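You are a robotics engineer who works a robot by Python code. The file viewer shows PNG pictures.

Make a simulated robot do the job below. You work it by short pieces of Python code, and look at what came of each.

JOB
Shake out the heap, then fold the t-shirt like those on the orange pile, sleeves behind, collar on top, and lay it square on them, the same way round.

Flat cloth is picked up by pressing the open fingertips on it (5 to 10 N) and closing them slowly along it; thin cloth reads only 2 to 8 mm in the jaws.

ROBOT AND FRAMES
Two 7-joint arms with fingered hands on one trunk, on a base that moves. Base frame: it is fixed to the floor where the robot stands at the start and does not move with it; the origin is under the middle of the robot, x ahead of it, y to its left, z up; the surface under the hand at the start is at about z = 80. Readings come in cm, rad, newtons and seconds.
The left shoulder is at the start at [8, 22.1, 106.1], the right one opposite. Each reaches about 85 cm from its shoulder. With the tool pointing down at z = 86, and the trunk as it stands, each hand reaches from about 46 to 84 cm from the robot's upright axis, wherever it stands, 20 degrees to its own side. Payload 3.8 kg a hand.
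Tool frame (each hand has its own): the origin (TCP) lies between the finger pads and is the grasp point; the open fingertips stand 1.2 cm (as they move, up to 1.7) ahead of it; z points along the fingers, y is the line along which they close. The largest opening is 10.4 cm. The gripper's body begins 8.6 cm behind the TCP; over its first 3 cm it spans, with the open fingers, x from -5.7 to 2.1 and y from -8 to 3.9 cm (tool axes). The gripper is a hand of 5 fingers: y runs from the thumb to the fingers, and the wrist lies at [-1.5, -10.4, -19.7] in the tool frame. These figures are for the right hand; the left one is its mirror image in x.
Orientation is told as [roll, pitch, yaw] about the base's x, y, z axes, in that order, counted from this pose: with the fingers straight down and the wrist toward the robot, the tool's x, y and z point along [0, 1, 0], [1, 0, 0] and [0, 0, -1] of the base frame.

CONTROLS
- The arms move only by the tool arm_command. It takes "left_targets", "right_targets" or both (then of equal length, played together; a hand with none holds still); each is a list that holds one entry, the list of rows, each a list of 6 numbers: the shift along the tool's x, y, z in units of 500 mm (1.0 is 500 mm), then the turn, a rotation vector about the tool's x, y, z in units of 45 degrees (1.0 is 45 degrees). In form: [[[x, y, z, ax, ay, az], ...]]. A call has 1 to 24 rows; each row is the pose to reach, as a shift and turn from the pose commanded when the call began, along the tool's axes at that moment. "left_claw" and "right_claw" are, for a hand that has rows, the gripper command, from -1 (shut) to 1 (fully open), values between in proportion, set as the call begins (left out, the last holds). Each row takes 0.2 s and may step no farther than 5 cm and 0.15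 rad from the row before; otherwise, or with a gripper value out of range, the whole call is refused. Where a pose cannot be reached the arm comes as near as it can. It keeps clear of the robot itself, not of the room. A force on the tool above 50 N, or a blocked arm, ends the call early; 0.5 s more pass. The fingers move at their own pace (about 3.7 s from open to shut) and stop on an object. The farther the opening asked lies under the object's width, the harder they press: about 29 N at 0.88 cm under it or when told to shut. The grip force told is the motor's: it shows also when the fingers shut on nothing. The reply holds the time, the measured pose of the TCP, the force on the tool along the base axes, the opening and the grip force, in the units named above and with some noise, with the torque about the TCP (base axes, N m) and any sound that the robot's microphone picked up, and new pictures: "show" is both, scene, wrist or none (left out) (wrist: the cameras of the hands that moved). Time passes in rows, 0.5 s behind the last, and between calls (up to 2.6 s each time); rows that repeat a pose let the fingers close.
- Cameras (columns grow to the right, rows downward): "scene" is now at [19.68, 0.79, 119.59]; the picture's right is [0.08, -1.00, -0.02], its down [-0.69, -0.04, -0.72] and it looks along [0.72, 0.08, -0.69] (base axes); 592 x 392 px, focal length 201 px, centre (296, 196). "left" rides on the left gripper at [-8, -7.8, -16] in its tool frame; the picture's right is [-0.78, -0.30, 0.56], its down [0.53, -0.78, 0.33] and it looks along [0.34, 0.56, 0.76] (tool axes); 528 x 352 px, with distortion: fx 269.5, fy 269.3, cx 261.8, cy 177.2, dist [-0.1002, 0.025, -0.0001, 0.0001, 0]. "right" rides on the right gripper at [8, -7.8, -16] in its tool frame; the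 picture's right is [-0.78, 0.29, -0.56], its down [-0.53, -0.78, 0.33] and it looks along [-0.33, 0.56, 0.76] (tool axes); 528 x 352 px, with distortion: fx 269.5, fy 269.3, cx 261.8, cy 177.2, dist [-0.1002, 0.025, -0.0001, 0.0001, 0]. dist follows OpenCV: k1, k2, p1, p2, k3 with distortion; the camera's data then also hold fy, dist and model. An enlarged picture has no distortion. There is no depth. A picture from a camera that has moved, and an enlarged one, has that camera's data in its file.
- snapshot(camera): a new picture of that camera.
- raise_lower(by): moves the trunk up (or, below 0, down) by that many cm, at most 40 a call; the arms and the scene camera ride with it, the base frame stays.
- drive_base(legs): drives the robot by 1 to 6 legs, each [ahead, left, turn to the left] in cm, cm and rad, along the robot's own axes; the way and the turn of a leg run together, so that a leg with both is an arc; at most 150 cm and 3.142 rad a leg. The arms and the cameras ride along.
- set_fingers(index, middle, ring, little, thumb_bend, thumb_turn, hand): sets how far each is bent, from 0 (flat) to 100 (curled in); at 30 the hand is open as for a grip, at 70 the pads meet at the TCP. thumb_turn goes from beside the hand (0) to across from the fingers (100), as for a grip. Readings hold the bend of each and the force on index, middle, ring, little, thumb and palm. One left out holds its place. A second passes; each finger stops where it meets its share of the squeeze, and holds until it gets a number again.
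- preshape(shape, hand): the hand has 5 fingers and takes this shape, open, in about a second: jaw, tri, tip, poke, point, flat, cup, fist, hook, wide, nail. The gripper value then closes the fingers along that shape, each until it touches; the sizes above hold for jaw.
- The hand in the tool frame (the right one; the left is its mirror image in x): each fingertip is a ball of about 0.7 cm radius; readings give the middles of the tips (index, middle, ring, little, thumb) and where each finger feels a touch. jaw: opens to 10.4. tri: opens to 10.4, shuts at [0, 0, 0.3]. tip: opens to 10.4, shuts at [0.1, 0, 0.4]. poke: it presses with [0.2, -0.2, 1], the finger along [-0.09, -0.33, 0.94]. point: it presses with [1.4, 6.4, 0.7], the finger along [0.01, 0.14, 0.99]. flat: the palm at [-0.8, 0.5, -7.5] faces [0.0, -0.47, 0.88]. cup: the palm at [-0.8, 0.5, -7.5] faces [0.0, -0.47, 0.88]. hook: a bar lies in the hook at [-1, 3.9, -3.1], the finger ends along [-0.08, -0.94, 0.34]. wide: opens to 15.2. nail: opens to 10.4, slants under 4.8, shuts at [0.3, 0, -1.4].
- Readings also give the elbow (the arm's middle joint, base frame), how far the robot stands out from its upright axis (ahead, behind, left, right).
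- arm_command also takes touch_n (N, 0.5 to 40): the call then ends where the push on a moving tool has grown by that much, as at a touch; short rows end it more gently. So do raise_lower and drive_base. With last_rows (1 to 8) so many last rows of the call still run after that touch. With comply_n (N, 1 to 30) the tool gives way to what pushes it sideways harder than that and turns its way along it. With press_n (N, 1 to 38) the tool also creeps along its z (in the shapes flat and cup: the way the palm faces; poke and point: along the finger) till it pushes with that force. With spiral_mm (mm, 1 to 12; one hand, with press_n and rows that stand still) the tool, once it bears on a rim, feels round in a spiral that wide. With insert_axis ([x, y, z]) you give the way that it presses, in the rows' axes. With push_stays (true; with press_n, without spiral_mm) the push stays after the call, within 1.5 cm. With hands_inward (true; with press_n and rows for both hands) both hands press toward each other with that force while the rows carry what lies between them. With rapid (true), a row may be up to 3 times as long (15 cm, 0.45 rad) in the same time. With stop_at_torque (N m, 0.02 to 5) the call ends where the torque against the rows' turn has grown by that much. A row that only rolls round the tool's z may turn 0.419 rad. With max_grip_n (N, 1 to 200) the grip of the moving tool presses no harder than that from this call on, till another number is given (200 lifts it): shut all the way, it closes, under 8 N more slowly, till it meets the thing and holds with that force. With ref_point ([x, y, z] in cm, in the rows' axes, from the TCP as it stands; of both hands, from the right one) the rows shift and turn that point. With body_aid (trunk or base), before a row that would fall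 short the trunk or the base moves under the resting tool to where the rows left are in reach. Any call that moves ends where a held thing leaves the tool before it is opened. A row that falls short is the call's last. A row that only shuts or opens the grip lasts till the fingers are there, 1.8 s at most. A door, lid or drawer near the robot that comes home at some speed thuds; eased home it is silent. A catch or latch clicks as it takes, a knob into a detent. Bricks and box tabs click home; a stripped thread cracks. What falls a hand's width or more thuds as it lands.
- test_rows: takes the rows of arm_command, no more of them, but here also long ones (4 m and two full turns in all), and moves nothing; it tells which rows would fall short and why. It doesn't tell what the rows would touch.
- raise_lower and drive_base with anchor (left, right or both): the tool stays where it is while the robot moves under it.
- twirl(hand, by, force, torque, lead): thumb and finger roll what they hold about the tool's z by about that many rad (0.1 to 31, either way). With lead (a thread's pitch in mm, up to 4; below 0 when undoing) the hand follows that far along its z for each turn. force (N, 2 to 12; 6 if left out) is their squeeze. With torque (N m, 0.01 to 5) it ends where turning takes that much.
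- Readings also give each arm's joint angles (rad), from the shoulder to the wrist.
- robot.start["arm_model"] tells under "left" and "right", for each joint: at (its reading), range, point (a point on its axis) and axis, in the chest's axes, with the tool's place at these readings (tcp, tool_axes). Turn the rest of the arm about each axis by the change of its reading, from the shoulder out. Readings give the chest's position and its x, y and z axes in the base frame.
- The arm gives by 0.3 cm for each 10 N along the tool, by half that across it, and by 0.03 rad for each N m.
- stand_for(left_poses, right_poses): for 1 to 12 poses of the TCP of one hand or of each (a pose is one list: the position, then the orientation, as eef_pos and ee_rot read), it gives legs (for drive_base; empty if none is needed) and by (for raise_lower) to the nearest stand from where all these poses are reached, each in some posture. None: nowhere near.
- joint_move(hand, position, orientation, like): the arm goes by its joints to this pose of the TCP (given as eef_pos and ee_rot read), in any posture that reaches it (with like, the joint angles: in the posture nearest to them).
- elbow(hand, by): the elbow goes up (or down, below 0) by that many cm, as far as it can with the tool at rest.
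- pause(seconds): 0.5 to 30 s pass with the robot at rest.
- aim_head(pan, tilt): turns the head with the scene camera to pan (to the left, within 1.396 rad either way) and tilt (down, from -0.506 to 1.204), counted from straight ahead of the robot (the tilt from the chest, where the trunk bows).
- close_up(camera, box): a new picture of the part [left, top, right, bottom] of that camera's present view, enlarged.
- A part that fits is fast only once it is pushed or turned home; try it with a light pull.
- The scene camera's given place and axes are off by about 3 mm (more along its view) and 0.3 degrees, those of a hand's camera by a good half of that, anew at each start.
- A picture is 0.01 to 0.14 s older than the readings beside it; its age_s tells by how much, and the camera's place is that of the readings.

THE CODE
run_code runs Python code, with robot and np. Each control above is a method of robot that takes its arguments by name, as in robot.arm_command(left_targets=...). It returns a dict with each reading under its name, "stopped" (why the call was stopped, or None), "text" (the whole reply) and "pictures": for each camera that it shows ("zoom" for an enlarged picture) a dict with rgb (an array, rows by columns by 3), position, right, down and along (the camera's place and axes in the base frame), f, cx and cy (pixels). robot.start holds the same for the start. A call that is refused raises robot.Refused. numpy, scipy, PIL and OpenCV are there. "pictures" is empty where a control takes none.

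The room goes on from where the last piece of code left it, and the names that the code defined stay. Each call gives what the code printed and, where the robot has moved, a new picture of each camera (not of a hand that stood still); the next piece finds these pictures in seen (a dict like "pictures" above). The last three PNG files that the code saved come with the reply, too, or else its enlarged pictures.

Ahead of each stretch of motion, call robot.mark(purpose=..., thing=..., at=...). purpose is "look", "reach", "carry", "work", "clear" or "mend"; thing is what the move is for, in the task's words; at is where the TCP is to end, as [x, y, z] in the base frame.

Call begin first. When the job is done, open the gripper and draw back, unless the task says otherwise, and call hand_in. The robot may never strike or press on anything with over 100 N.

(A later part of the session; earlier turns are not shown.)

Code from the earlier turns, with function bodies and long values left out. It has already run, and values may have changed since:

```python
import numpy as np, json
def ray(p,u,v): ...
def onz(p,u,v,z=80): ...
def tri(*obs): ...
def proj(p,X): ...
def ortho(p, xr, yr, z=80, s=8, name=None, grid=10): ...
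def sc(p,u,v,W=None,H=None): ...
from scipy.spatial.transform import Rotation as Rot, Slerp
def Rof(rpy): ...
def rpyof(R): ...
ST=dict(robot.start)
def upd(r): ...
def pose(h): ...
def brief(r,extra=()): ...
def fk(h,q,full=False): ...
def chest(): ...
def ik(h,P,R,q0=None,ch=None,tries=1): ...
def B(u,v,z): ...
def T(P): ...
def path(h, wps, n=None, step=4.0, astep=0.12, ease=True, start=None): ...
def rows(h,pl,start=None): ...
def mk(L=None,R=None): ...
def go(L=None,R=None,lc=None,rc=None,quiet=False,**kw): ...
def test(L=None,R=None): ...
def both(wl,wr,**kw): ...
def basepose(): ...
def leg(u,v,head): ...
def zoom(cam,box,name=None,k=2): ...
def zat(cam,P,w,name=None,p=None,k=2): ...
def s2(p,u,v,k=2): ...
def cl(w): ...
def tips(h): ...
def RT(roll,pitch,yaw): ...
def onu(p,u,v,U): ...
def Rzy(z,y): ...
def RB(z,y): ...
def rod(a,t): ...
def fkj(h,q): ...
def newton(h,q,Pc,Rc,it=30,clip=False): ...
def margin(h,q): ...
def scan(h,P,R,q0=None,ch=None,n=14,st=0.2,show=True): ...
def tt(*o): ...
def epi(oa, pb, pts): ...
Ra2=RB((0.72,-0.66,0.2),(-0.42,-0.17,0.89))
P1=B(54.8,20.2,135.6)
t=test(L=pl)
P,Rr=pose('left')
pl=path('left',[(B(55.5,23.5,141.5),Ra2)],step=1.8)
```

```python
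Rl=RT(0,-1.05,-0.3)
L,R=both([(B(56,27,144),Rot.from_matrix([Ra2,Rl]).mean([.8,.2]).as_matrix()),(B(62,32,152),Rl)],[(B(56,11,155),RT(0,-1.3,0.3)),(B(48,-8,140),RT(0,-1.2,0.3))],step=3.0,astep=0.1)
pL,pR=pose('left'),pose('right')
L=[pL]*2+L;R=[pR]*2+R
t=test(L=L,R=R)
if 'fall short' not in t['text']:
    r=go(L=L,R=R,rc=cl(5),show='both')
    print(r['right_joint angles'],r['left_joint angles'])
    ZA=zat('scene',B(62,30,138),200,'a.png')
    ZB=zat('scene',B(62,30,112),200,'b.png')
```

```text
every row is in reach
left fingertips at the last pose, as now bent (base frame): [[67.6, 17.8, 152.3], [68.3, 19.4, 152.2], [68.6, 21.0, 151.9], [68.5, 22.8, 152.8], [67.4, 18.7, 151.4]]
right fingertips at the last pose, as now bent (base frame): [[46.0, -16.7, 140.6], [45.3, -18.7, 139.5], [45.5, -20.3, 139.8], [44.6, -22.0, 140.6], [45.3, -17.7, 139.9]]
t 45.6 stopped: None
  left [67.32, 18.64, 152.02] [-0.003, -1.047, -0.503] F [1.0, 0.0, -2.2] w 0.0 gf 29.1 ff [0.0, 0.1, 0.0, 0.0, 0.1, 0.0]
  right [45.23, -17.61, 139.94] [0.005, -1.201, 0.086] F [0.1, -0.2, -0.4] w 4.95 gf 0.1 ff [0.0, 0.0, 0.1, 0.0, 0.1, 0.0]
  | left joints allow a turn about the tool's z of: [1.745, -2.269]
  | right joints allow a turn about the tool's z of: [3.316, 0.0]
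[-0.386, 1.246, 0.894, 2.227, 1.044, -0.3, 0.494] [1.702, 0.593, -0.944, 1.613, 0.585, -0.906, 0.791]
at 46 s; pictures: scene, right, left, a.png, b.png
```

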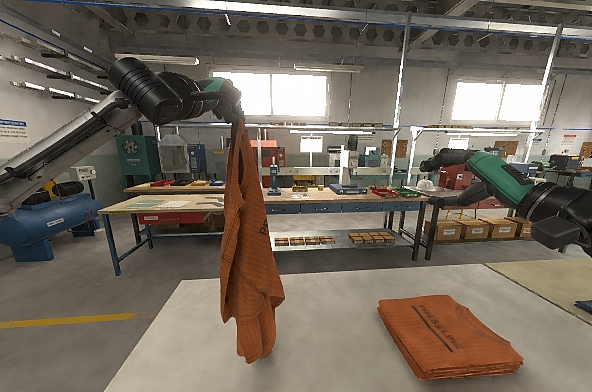

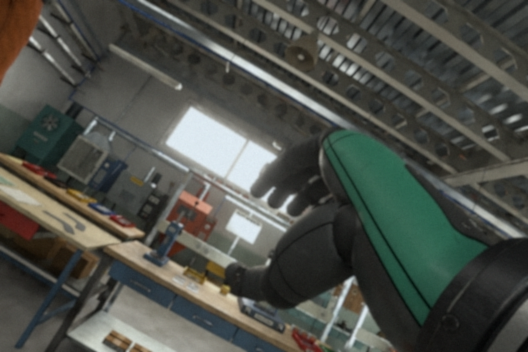

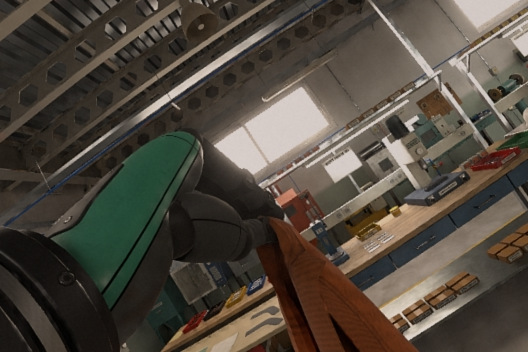

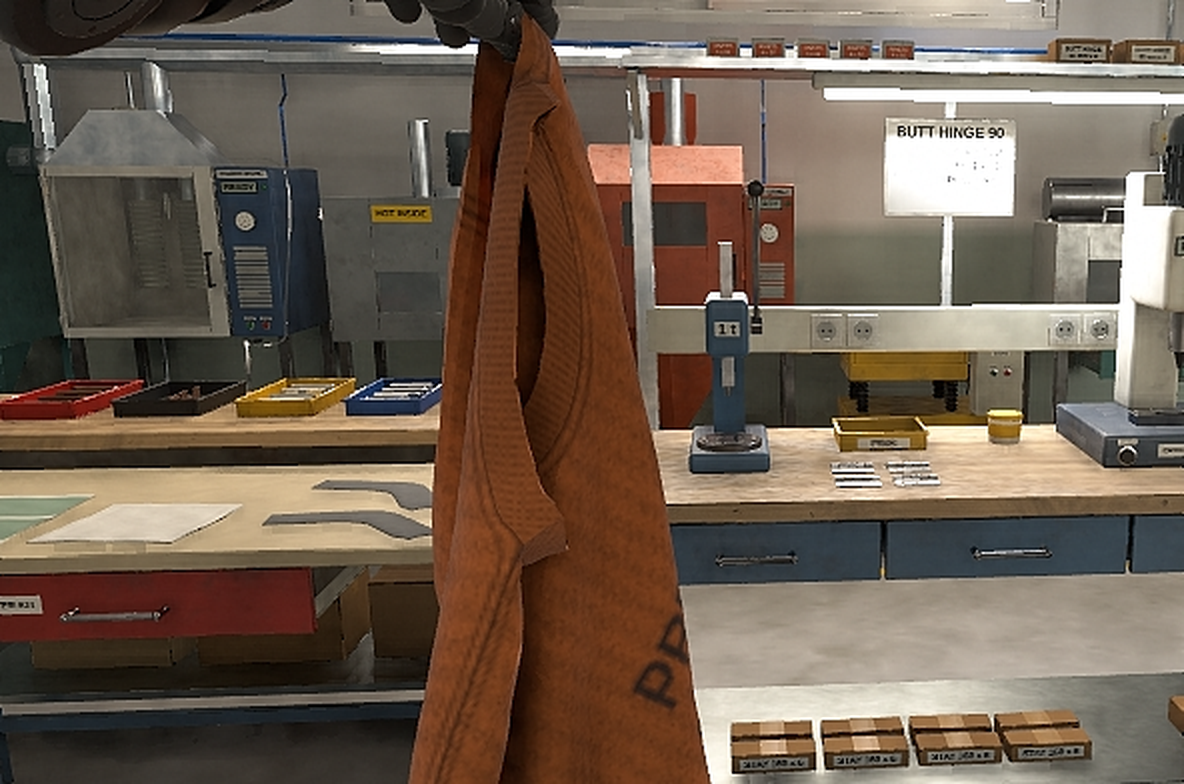

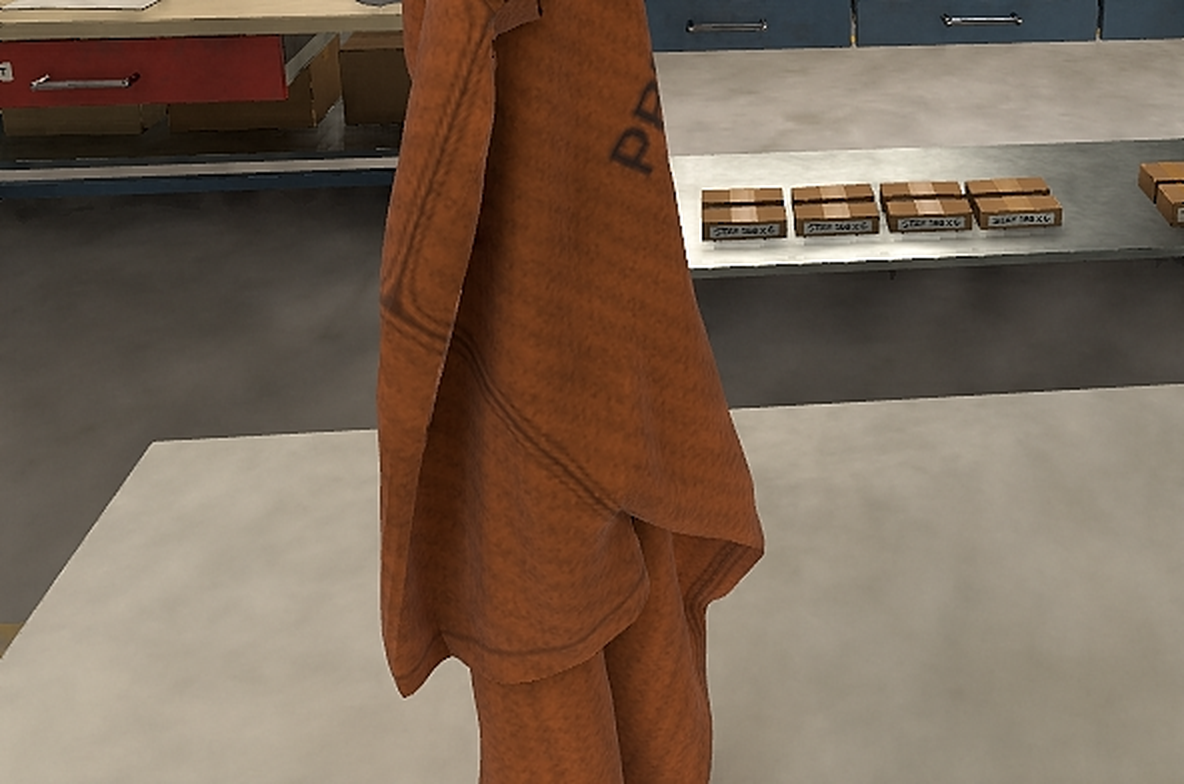

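```python
print(onu(*s2(ZB,395,305),55),onu(*s2(ZB,395,305),60))
Rb=RB((0.92,0.38,-0.05),(0.38,-0.92,0))
L,R=both([(B(63,22,152),RT(0,-1.05,-0.35))],[(B(48,4,126),Rot.from_matrix([pose('right')[1],Rb]).mean().as_matrix()),(B(47,16,116),Rb)],step=2.6,astep=0.1)
t=test(L=L,R=R);print(len(L))
def track(h,pl,q0=None,ch=None,show=True):
    cp,cR=ch or chest();q=np.array(q0 if q0 is not None else ST[h+'_joint angles'],float);ms=[]
    for P,R in pl:
        q,e,J,pts=newton(h,q,cR.T@(np.array(P)-cp),cR.T@R);ms.append(margin(h,q) if e<0.2 else -9)
    if show:print(h,'end',q.round(2),'min margin',round(min(ms),2))
    return q
q=track('right',R);scan('right',B(57,22,116),Rb,q0=q,st=0.5);
```

```text
[ 55.          36.79521247 121.32936999] [ 60.          38.25196555 118.50228908]
right hand would fall short: row 10 (row 10: joint 4 at its end (1 is at the shoulder); short by 1.9 cm and 0.087 rad; another posture of the arm reaches the last pose; with body_aid the robot looks for a place from which the rows are in reach)
left fingertips at the last pose, as now bent (base frame): [[66.4, 7.7, 152.3], [67.2, 9.4, 152.2], [67.6, 10.9, 151.9], [67.5, 12.7, 152.8], [66.3, 8.7, 151.6]]
right fingertips at the last pose, as now bent (base frame): [[50.1, 3.1, 116.7], [50.1, 3.1, 115.0], [49.6, 3.0, 113.3], [48.4, 2.4, 111.9], [48.8, 9.4, 116.1]]
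19
right end [-0.51 -0.7  -0.45  2.32 -1.   -0.33  1.68] min margin -0.3
[ 0.97  0.43 -1.29  1.89 -0.51 -1.59  2.96] el [ 24.  -7. 112.] m 0.04
[ 0.71  0.33 -1.03  1.89 -0.7  -1.45  2.76] el [ 21.  -4. 106.] m 0.24
[ 0.47  0.15 -0.79  1.89 -0.88 -1.27  2.58] el [ 16.   0. 102.] m 0.43
[ 0.28 -0.09 -0.59  1.89 -1.05 -1.04  2.4 ] el [ 11.   7. 100.] m 0.31
[ 0.11 -0.37 -0.43  1.89 -1.19 -0.78  2.24] el [  7.  14. 101.] m 0.03
at 49 s; pictures: scene
```

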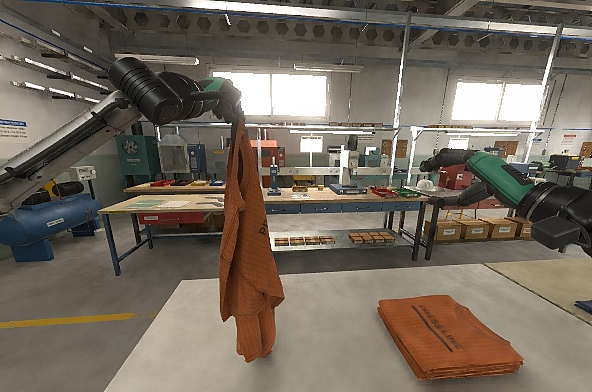

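```python
Rb=RB((0.9,0.43,-0.05),(0.43,-0.9,0))
L,R=both([(B(66,20,152),RT(0,-1.05,-0.35))],[(B(54,4,128),Rot.from_matrix([pose('right')[1],Rb]).mean().as_matrix()),(B(50,18,120),Rb)],step=2.6,astep=0.1)
t=test(L=L,R=R);print(len(L))
if 'fall short' not in t['text']:
    robot.mark(purpose='reach',thing='t-shirt: second shoulder',at=B(60,25,119).tolist())
    r=go(L=L+[L[-1]]*4,R=R+[R[-1]]*4,rc=cl(5.5),show='both')
    print(r['right_joint angles'],r['left_joint angles'])
    ZA=zat('scene',B(61,25,121),140,'a.png')
    ZR=zat('right',B(61,25,121),300,'b.png')
```

```text
every row is in reach
left fingertips at the last pose, as now bent (base frame): [[68.9, 5.1, 152.3], [69.7, 6.8, 152.2], [70.1, 8.4, 151.9], [70.1, 10.2, 152.8], [68.8, 6.1, 151.6]]
right fingertips at the last pose, as now bent (base frame): [[53.7, 4.5, 120.6], [53.6, 4.5, 119.0], [53.1, 4.3, 117.3], [51.9, 3.8, 115.9], [52.0, 10.8, 120.1]]
19
t 53.8 stopped: None
  left [68.69, 6.09, 152.02] [0.009, -1.056, -0.56] F [0.8, -0.6, -2.2] w 0.0 gf 28.9 ff [0.1, 0.1, 0.0, 0.0, 0.0, 0.1]
  right [52.49, 7.5, 120.1] [1.517, 0.003, -1.325] F [-0.1, -0.4, -0.1] w 5.41 gf 0.1 ff [0.0, 0.0, 0.1, 0.1, 0.0, 0.0]
  | left joints allow a turn about the tool's z of: [0.524, -1.396]
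  | right joints allow a turn about the tool's z of: [0.524, -3.665]
[0.173, 0.087, -0.613, 2.281, -0.862, -1.168, 2.229] [1.777, 0.243, -1.037, 1.271, 0.438, -0.817, 0.853]
at 54 s; pictures: scene, right, left, a.png, b.png
```

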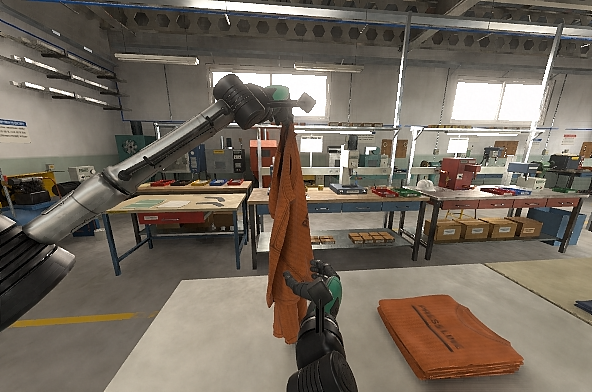

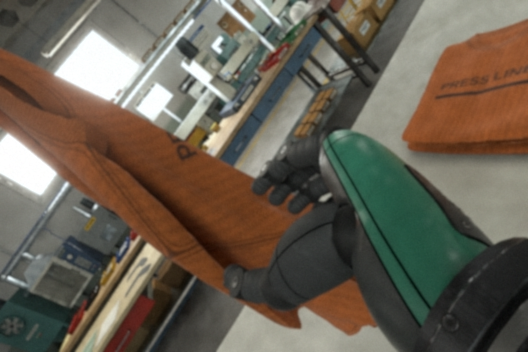

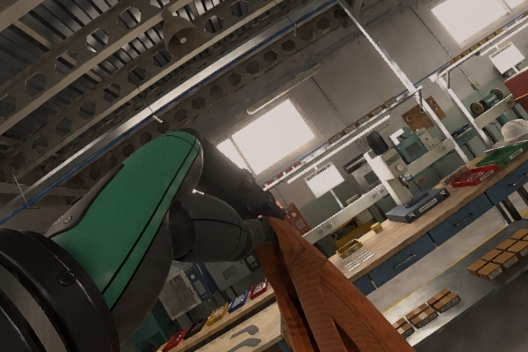

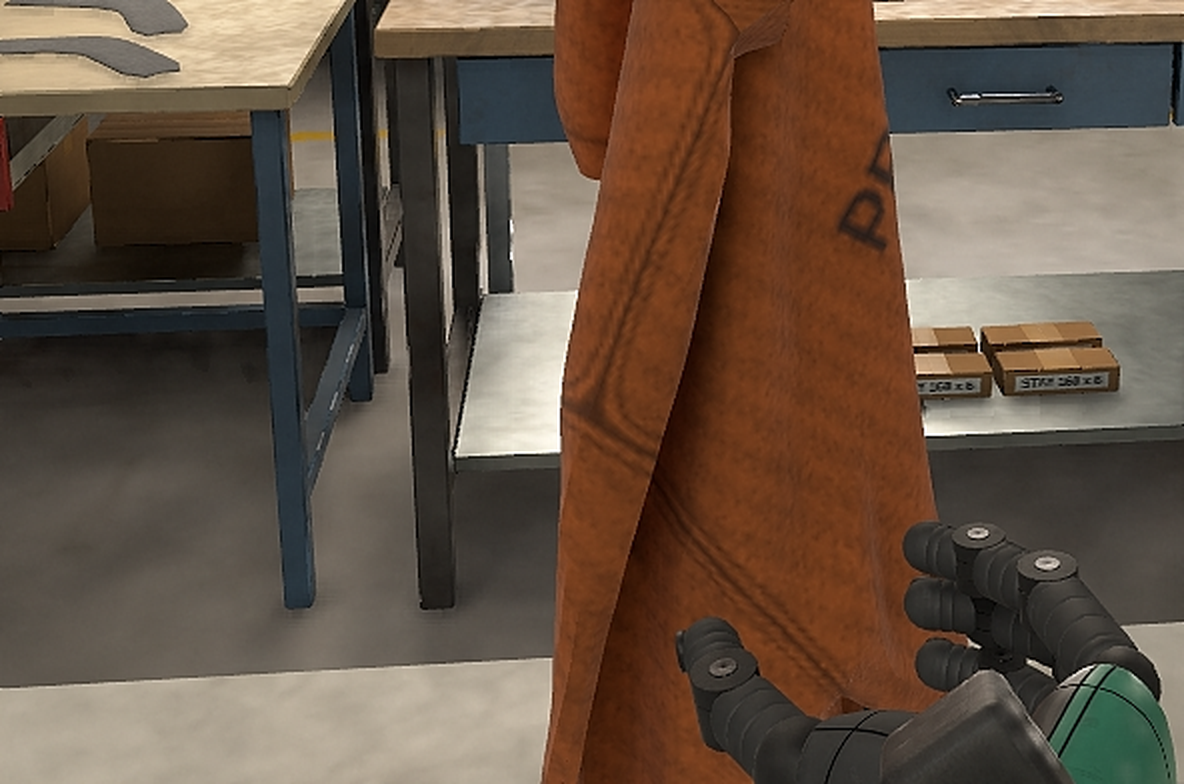

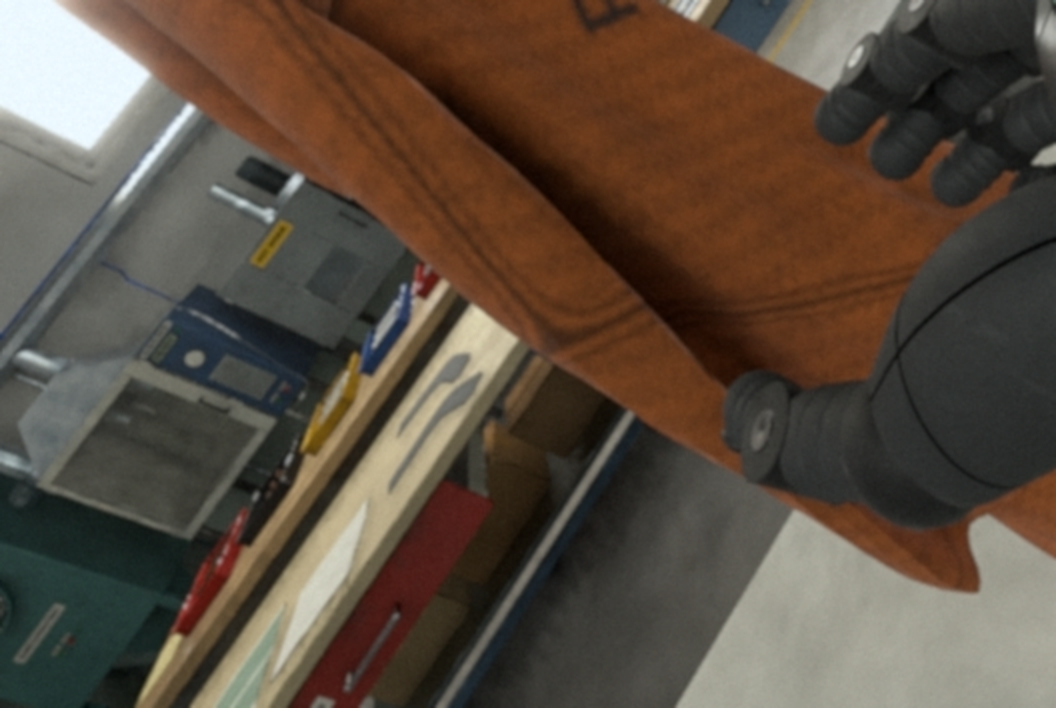

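```python
print('junction',tt(s2(ZA,592,412),s2(ZR,555,340)))
print('edge',tt(s2(ZA,656,458),s2(ZR,645,305)))
print('rib base',tt(s2(ZA,733,50),s2(ZR,300,5)))
print('P',tt(s2(ZA,885,248),s2(ZR,637,8)))
print('sleeve tip',tt((seen['scene'] if False else r['pictures']['scene'],269,308),s2(ZR,975,590)))
print(T(r['pictures']['right']['position']))
print([T(x).round(1).tolist() for x in tips('right')])
print('idx',tt(s2(ZA,925,547),s2(ZR,843,115)),'thumb',tt(s2(ZA,708,645),s2(ZR,755,402)))
```

```text
junction ([59.4, 24.9, 121.4], [0.26, 0.26])
edge ([60.2, 22.9, 119.3], [0.29, 0.29])
rib base ([60.7, 20.3, 132.5], [0.21, 0.21])
P ([63.9, 14.8, 124.6], [0.37, 0.37])
sleeve tip ([62.4, 26.8, 99.4], [0.01, 0.01])
[ 32.50379507  18.20340095 129.02      ]
[[51.7, 15.1, 120.6], [51.7, 15.1, 119.0], [51.2, 14.9, 117.3], [50.2, 14.1, 115.9], [48.6, 21.4, 120.1]]
idx ([51.8, 15.5, 120.8], [0.38, 0.38]) thumb ([50.2, 21.8, 119.4], [0.23, 0.23])
at 54 s; pictures: none, as the robot has not moved
```

```python
Rb2=RB((0.93,0.35,-0.1),(0.35,-0.93,0))
R=path('right',[(B(55,22.6,122.2),Rb2),(B(60.6,24.8,122.2),Rb2)],step=1.7)
t=test(R=R)
if 'fall short' not in t['text']:
    r=go(R=R,show='both')
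    ZA=zat('scene',B(61,25,122),100,'a.png')
    ZR=zoom('right',[170,150,350,290],'b.png')
    print([T(x).round(1).tolist() for x in tips('right')])
```

```text
every row is in reach
right fingertips at the last pose, as now bent (base frame): [[65.4, 8.4, 122.8], [65.2, 8.4, 121.1], [64.6, 8.3, 119.4], [63.4, 7.9, 118.1], [64.2, 15.3, 122.2]]
t 56.2 stopped: None
  left [68.7, 6.08, 152.01] [0.009, -1.056, -0.56] F [0.9, 0.0, -2.1] w 0.0 gf 28.3 ff [0.0, 0.0, 0.1, 0.0, 0.0, 0.0]
  right [64.47, 11.84, 122.13] [1.473, 0.002, -1.419] F [0.0, 0.0, -0.4] w 5.41 gf 0.1 ff [0.1, 0.1, 0.0, 0.1, 0.1, 0.0]
  | right joints allow a turn about the tool's z of: [0.873, -4.014]
[[62.3, 21.6, 122.6], [62.2, 21.6, 121.0], [61.6, 21.4, 119.4], [60.5, 20.7, 118.0], [59.7, 28.2, 122.1]]
at 57 s; pictures: scene, right, a.png, b.png
```

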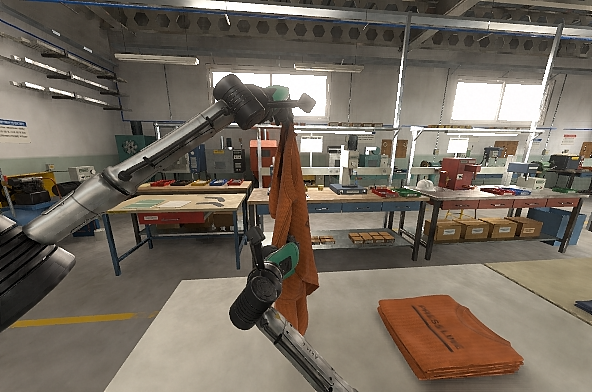

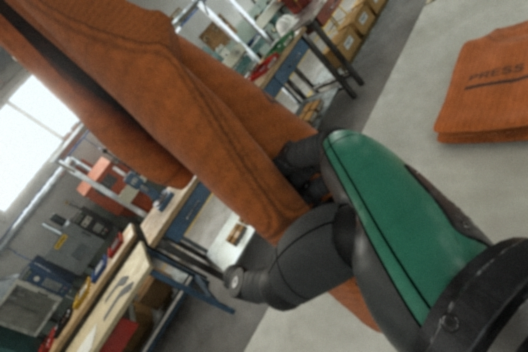

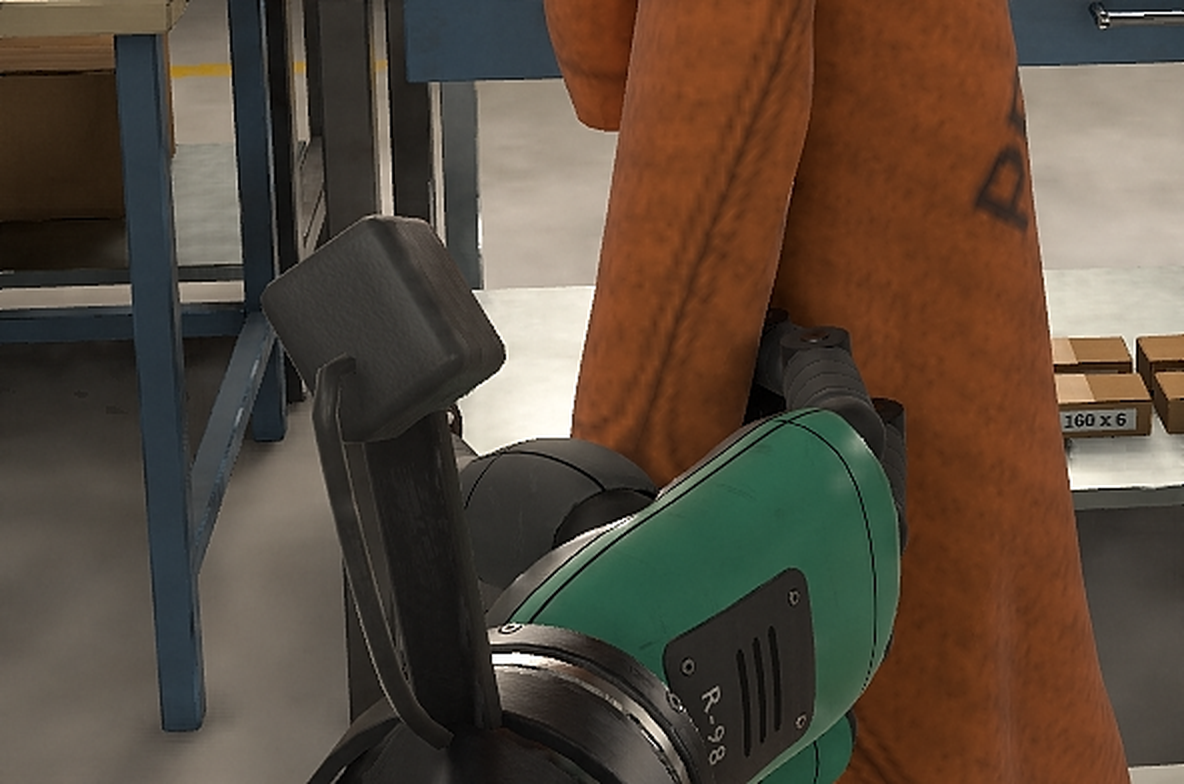

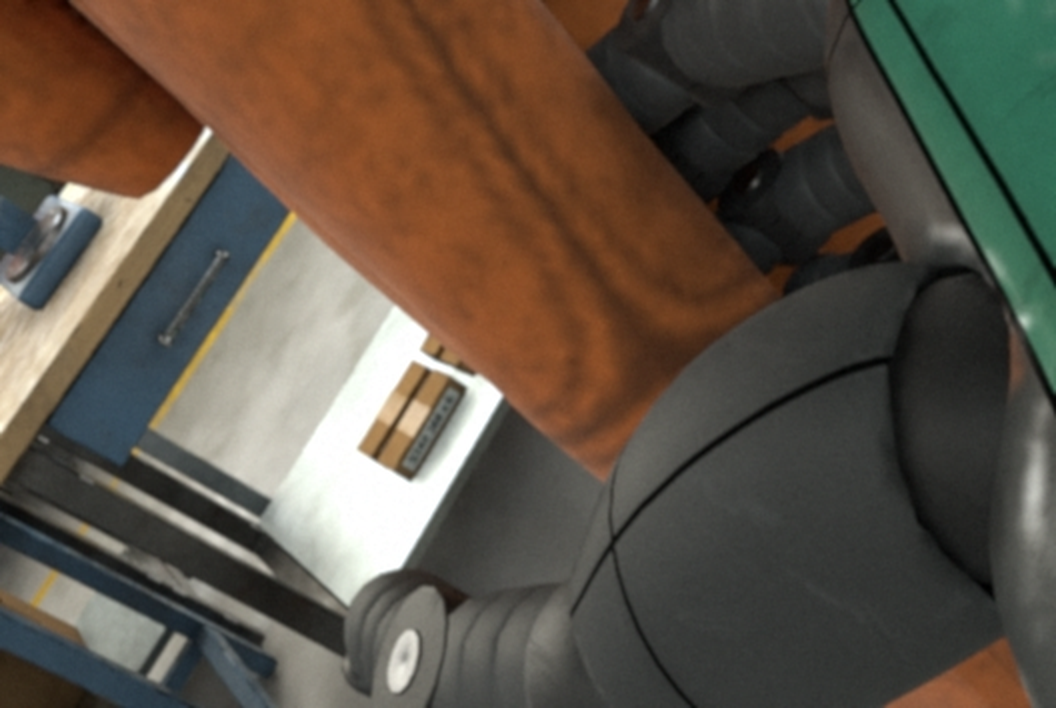

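```python
P,Rr=pose('right')
r=go(R=[(P,Rr)]*8,rc=-1,quiet=True);print(r['right_grip_width'],r['right_grip_force'])
robot.mark(purpose='work',thing='t-shirt: spread it by the shoulders',at=B(60,9,149).tolist())
Rl=RT(0,-1.0,-0.25);Rr=RT(0,-1.0,0.25)
def mid(A,Bm,t): return Slerp([0,1],Rot.from_matrix([A,Bm]))(t).as_matrix()
n=22
ts=np.sin(np.linspace(0,1,n+1)[1:]*np.pi/2)**1.0
ts=(1-np.cos(np.linspace(0,1,n+1)[1:]*np.pi))/2*0.5+np.linspace(0,1,n+1)[1:]*0.5
pL,RL=pose('left');pR,RR=pose('right');a=T(pL);b=T(pR);aE=np.array([60,40,150.5]);bE=np.array([60,9,149.])
d0=b-a;d1=bE-aE;L=[];R=[]
for t in ts:
    l=a+(aE-a)*t;d=d0/np.linalg.norm(d0)*(1-t)+d1/np.linalg.norm(d1)*t;d=d/np.linalg.norm(d)*(np.linalg.norm(d0)*(1-t)+np.linalg.norm(d1)*t-3*np.sin(np.pi*t))
    L.append((B(*l),mid(RL,Rl,t)));R.append((B(*(l+d)),mid(RR,Rr,t)))
t=test(L=L,R=R)
if 'fall short' not in t['text']:
    r=go(L=L,R=R,show='both')
    print(r['right_joint angles'],r['left_joint angles'])
    ZA=zat('scene',B(60,25,125),400,'a.png')
```

```text
0.0 28.7
every row is in reach
left fingertips at the last pose, as now bent (base frame): [[67.3, 25.9, 150.7], [68.0, 27.7, 150.6], [68.2, 29.3, 150.4], [68.0, 31.1, 151.3], [67.1, 27.0, 150.1]]
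right fingertips at the last pose, as now bent (base frame): [[60.9, -2.7, 149.1], [61.0, -4.3, 149.0], [60.5, -6.3, 149.0], [59.8, -7.8, 149.9], [60.3, -3.4, 148.2]]
t 66.0 stopped: None
  left [67.01, 26.92, 150.47] [-0.011, -0.997, -0.456] F [1.0, -0.3, -1.3] w 0.0 gf 29.6 ff [0.0, 0.0, 0.1, 0.1, 0.0, 0.0]
  right [60.5, -3.45, 149.01] [0.005, -1.004, 0.035] F [0.0, 0.2, -0.6] w 0.0 gf 28.7 ff [0.0, 0.0, 0.0, 0.1, 0.0, 0.1]
  | left joints allow a turn about the tool's z of: [2.094, -2.793]
  | right joints allow a turn about the tool's z of: [2.967, -2.443]
[1.548, 0.808, -0.791, 1.787, 0.684, -0.948, 0.7] [1.665, 0.815, -0.897, 1.737, 0.747, -0.92, 0.721]
at 66 s; pictures: scene, right, left, a.png
```

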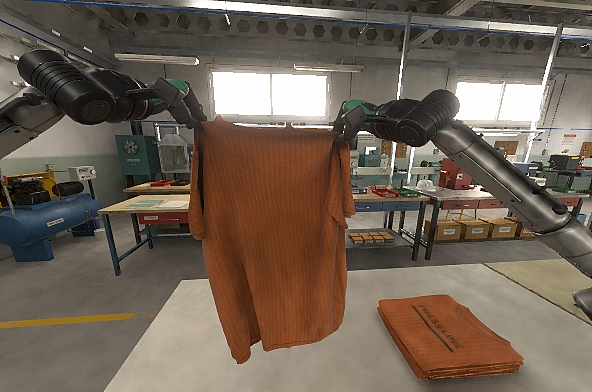

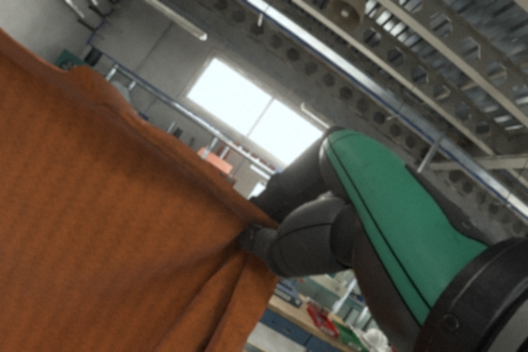

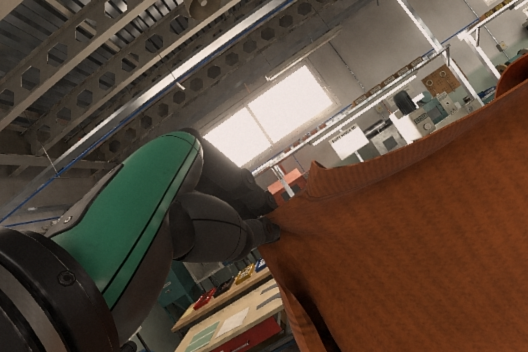

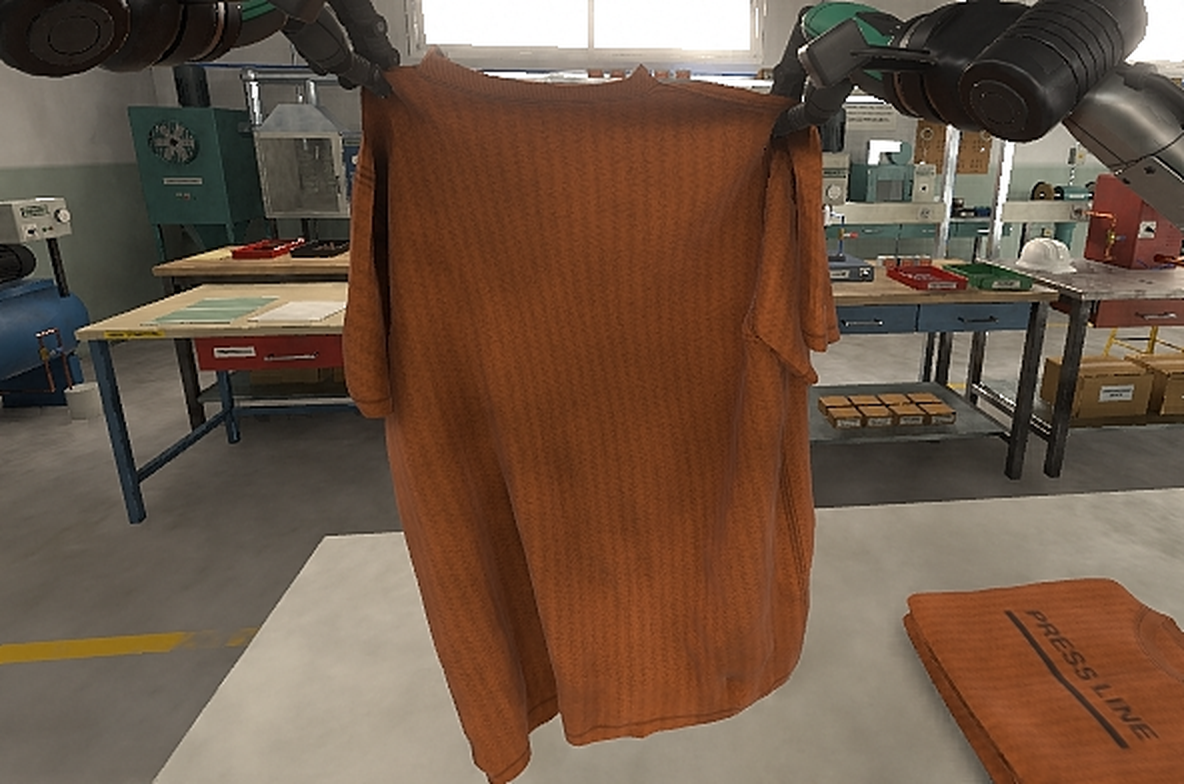

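```python
S5=r['pictures']['scene']
for nm,q in dict(nA=(435,48),nB=(642,65),hemL=(497,783),hem1=(570,742),hem2=(740,712),hemR=(800,665),slL=(372,415),slR=(830,345),armpitR=(750,320),shL=(360,180)).items():
    print(nm,onu(*s2(ZA,*q),60).round(1))
Z1_=zoom('scene',[150,110,330,250],'a.png')
Z2_=zoom('scene',[270,110,420,250],'b.png')
Z3_=zoom('scene',[180,250,370,376],'c.png')
```

```text
nA [ 60.   36.3 153.6]
nB [ 60.   20.6 152.6]
hemL [60.  36.  82.4]
hem1 [60.  28.4 86.8]
hem2 [60.  10.7 88.6]
hemR [60.   4.5 94. ]
slL [ 60.   44.  123.9]
slR [ 60.    3.7 129. ]
armpitR [ 60.   11.2 131.5]
shL [ 60.   42.8 143.8]
at 70 s; pictures: a.png, b.png, c.png
```

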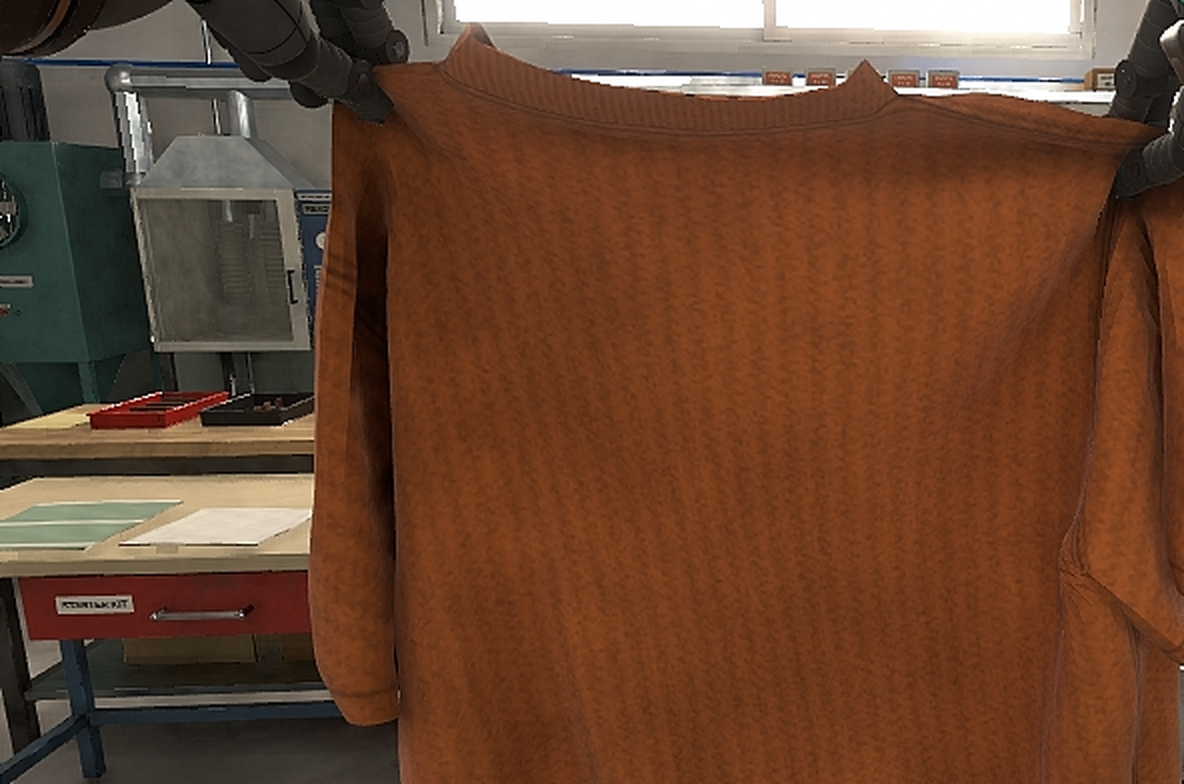

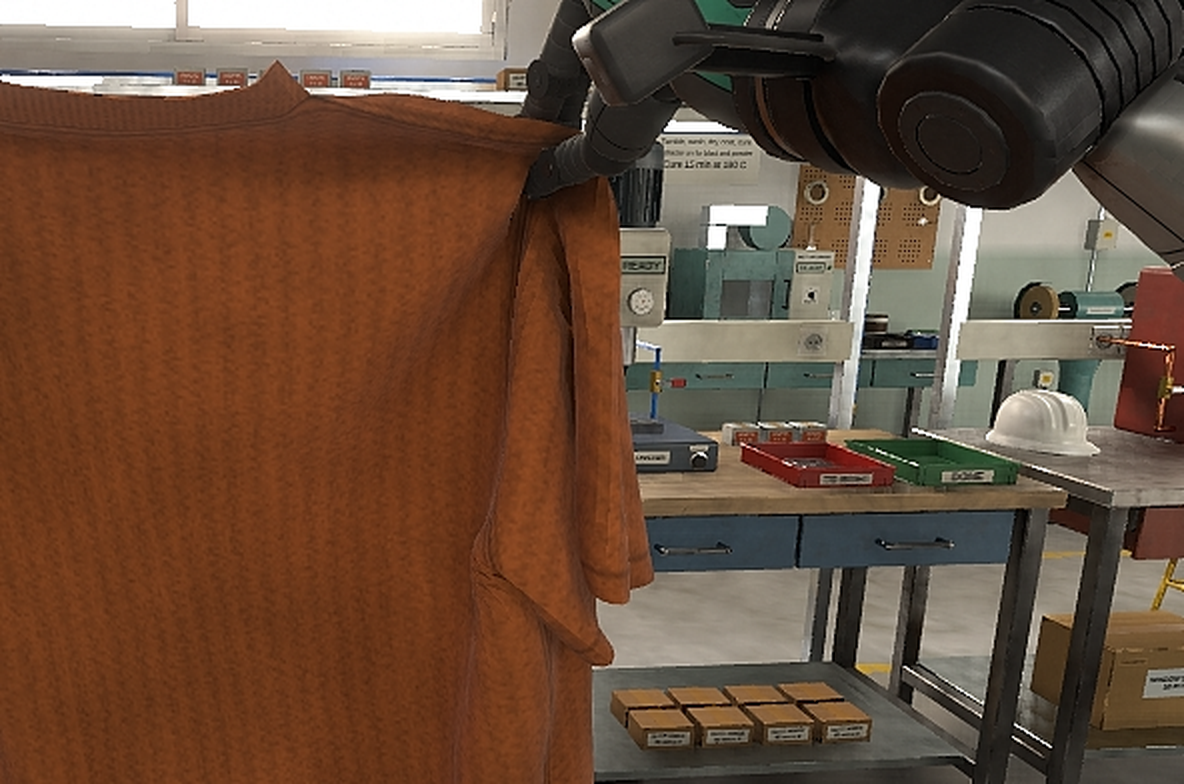

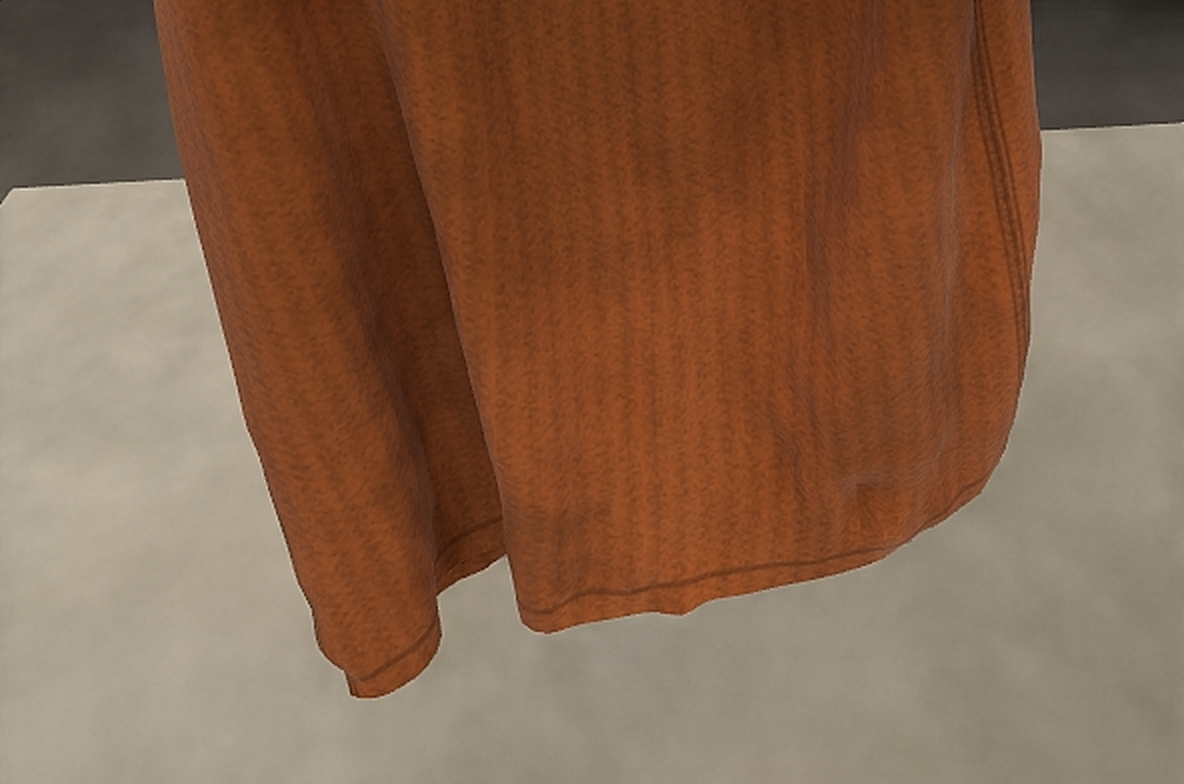

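```python
def swing(anchor,aE,RaE,bE,RbE,n=20,slack=2.5):
    other='left' if anchor=='right' else 'right'
    x=np.linspace(0,1,n+1)[1:];ts=(1-np.cos(x*np.pi))/4+x/2
    pa,Ra_=pose(anchor);pb,Rb_=pose(other);a=T(pa);b=T(pb);aE=np.array(aE,float);bE=np.array(bE,float)
    d0=b-a;d1=bE-aE;A_=[];B_=[]
    for t in ts:
        l=a+(aE-a)*t;d=d0/np.linalg.norm(d0)*(1-t)+d1/np.linalg.norm(d1)*t;d=d/np.linalg.norm(d)*(np.linalg.norm(d0)*(1-t)+np.linalg.norm(d1)*t-slack*np.sin(np.pi*t))
        A_.append((B(*l),mid(Ra_,RaE,t)));B_.append((B(*(l+d)),mid(Rb_,RbE,t)))
    return (A_,B_) if anchor=='left' else (B_,A_)
Rh=RB((0.93,-0.35,-0.1),(0.35,0.93,0))
L,R=swing('right',(66,28,155),RT(0,-1.1,0.35),(61.5,25.5,125),Rh,n=20)
t=test(L=L,R=R)
if 'fall short' not in t['text']:
    robot.mark(purpose='reach',thing='t-shirt: left grip out to the shoulder tip',at=B(61,25,117).tolist())
    r=go(L=L,R=R,quiet=True)
    P,Rr=pose('left')
    r=go(L=[(P,Rr)]*10,lc=cl(5.5),show='both')
    ZA=zat('scene',B(61,25,122),150,'a.png')
    ZL=zoom('left',[170,130,410,290],'b.png')
```

```text
every row is in reach
left fingertips at the last pose, as now bent (base frame): [[66.2, 12.6, 125.6], [65.9, 12.6, 123.8], [65.2, 12.4, 122.3], [64.2, 13.4, 120.9], [65.5, 12.0, 124.9]]
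right fingertips at the last pose, as now bent (base frame): [[70.7, 14.7, 155.1], [70.9, 12.9, 154.8], [70.6, 11.2, 154.9], [69.9, 9.6, 155.6], [70.2, 14.0, 154.3]]
t 77.6 stopped: None
  left [65.46, 12.43, 124.92] [-1.467, -0.005, 1.012] F [0.6, 0.6, -1.3] w 5.46 gf 0.1 ff [0.1, 0.0, 0.1, 0.0, 0.0, 0.0]
  right [70.27, 13.97, 154.99] [-0.002, -1.1, 0.147] F [0.0, -0.4, -1.3] w 0.0 gf 29.1 ff [0.0, 0.1, 0.0, 0.0, 0.1, 0.0]
  | left joints allow a turn about the tool's z of: [3.84, -1.396]
at 78 s; pictures: scene, right, left, a.png, b.png
```

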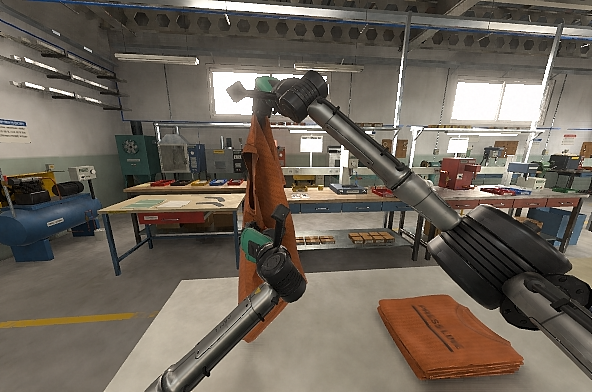

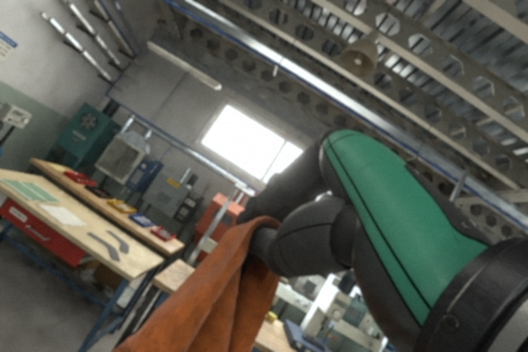

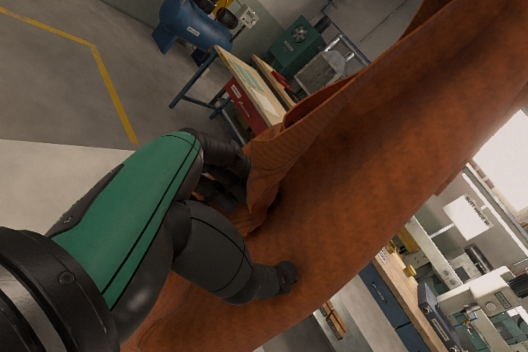

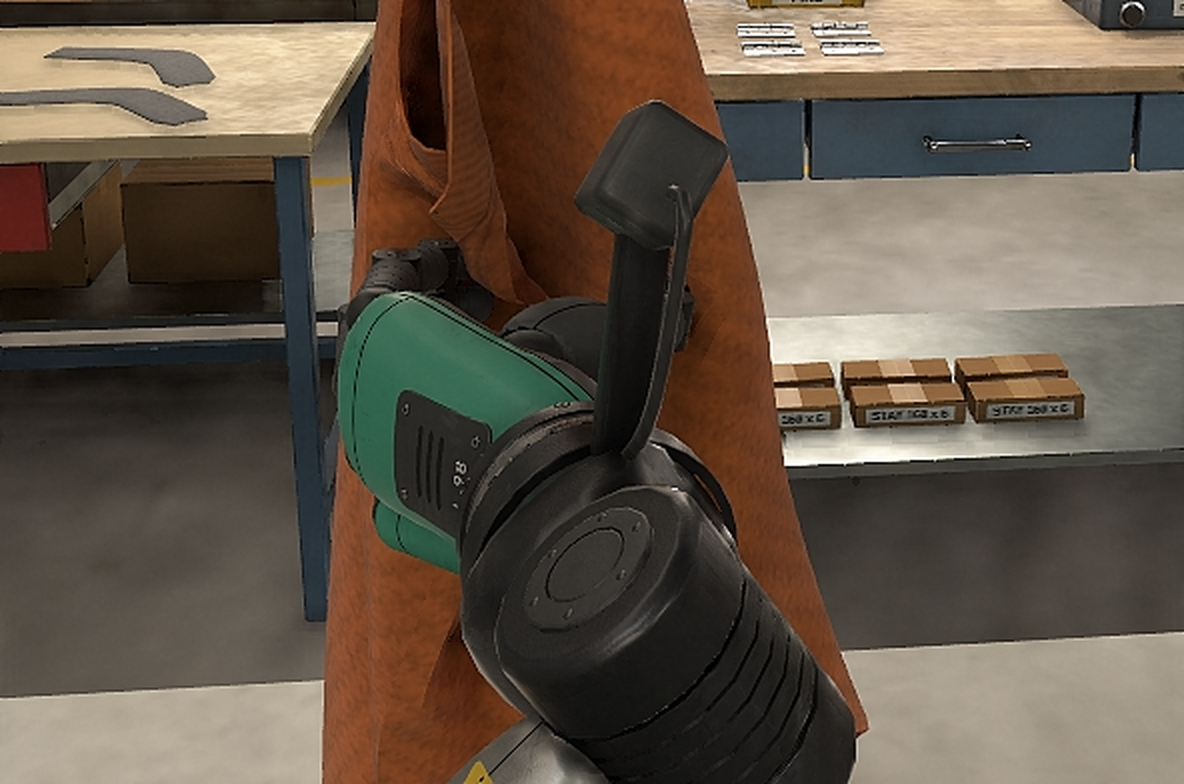

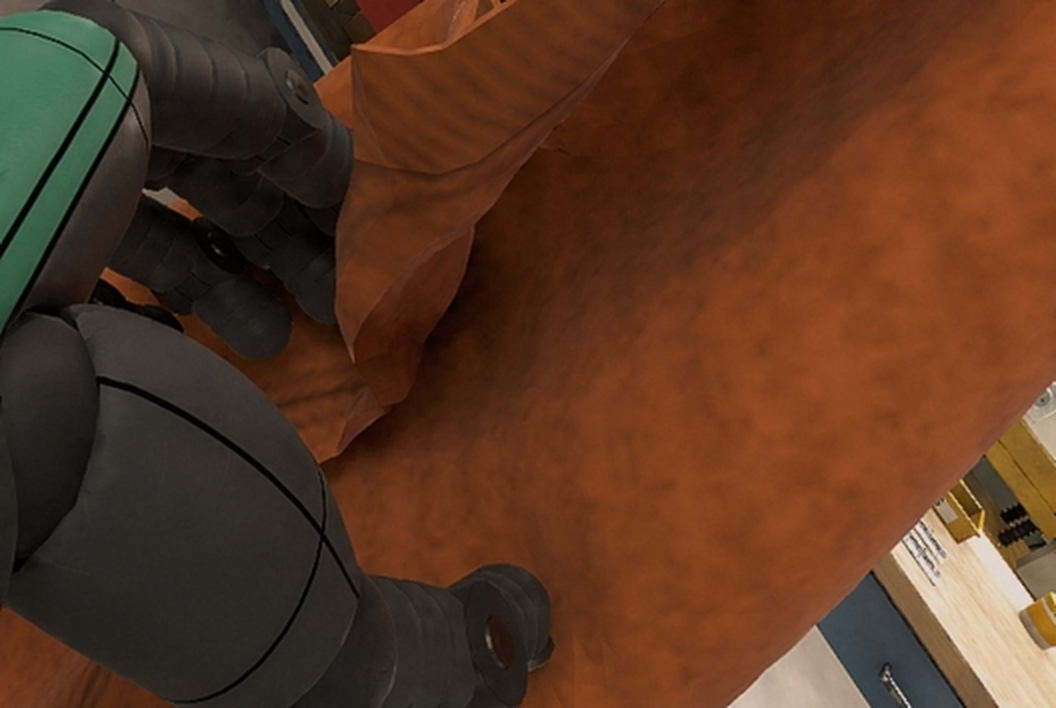

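```python
Rh2=RB((0.9,-0.42,0.0),(0.42,0.9,0))
L=path('left',[(B(55,28.5,122),Rh),(B(52.5,31,115.5),Rh2)],step=2)
t=test(L=L)
if 'fall short' not in t['text']:
    r=go(L=L+[L[-1]]*5,show='both')
    ZA=zat('scene',B(61,27,121),150,'a.png')
    ZL=zat('left',B(61,27,118),300,'b.png')
```

```text
every row is in reach
left fingertips at the last pose, as now bent (base frame): [[60.1, 22.0, 116.1], [60.2, 22.1, 114.4], [59.8, 22.4, 112.7], [59.0, 23.2, 111.2], [55.9, 16.6, 115.6]]
t 81.0 stopped: None
  left [57.76, 19.53, 115.49] [-1.572, 0.002, 0.922] F [0.6, 0.4, -1.5] w 5.46 gf 0.0 ff [0.1, 0.0, 0.0, 0.0, 0.0, 0.0]
  right [70.26, 13.98, 154.99] [-0.002, -1.1, 0.147] F [-0.2, 0.2, -1.2] w 0.0 gf 29.2 ff [0.1, 0.0, 0.0, 0.1, 0.0, 0.0]
  | left joints allow a turn about the tool's z of: [6.283, -1.745]
at 82 s; pictures: scene, left, a.png, b.png
```

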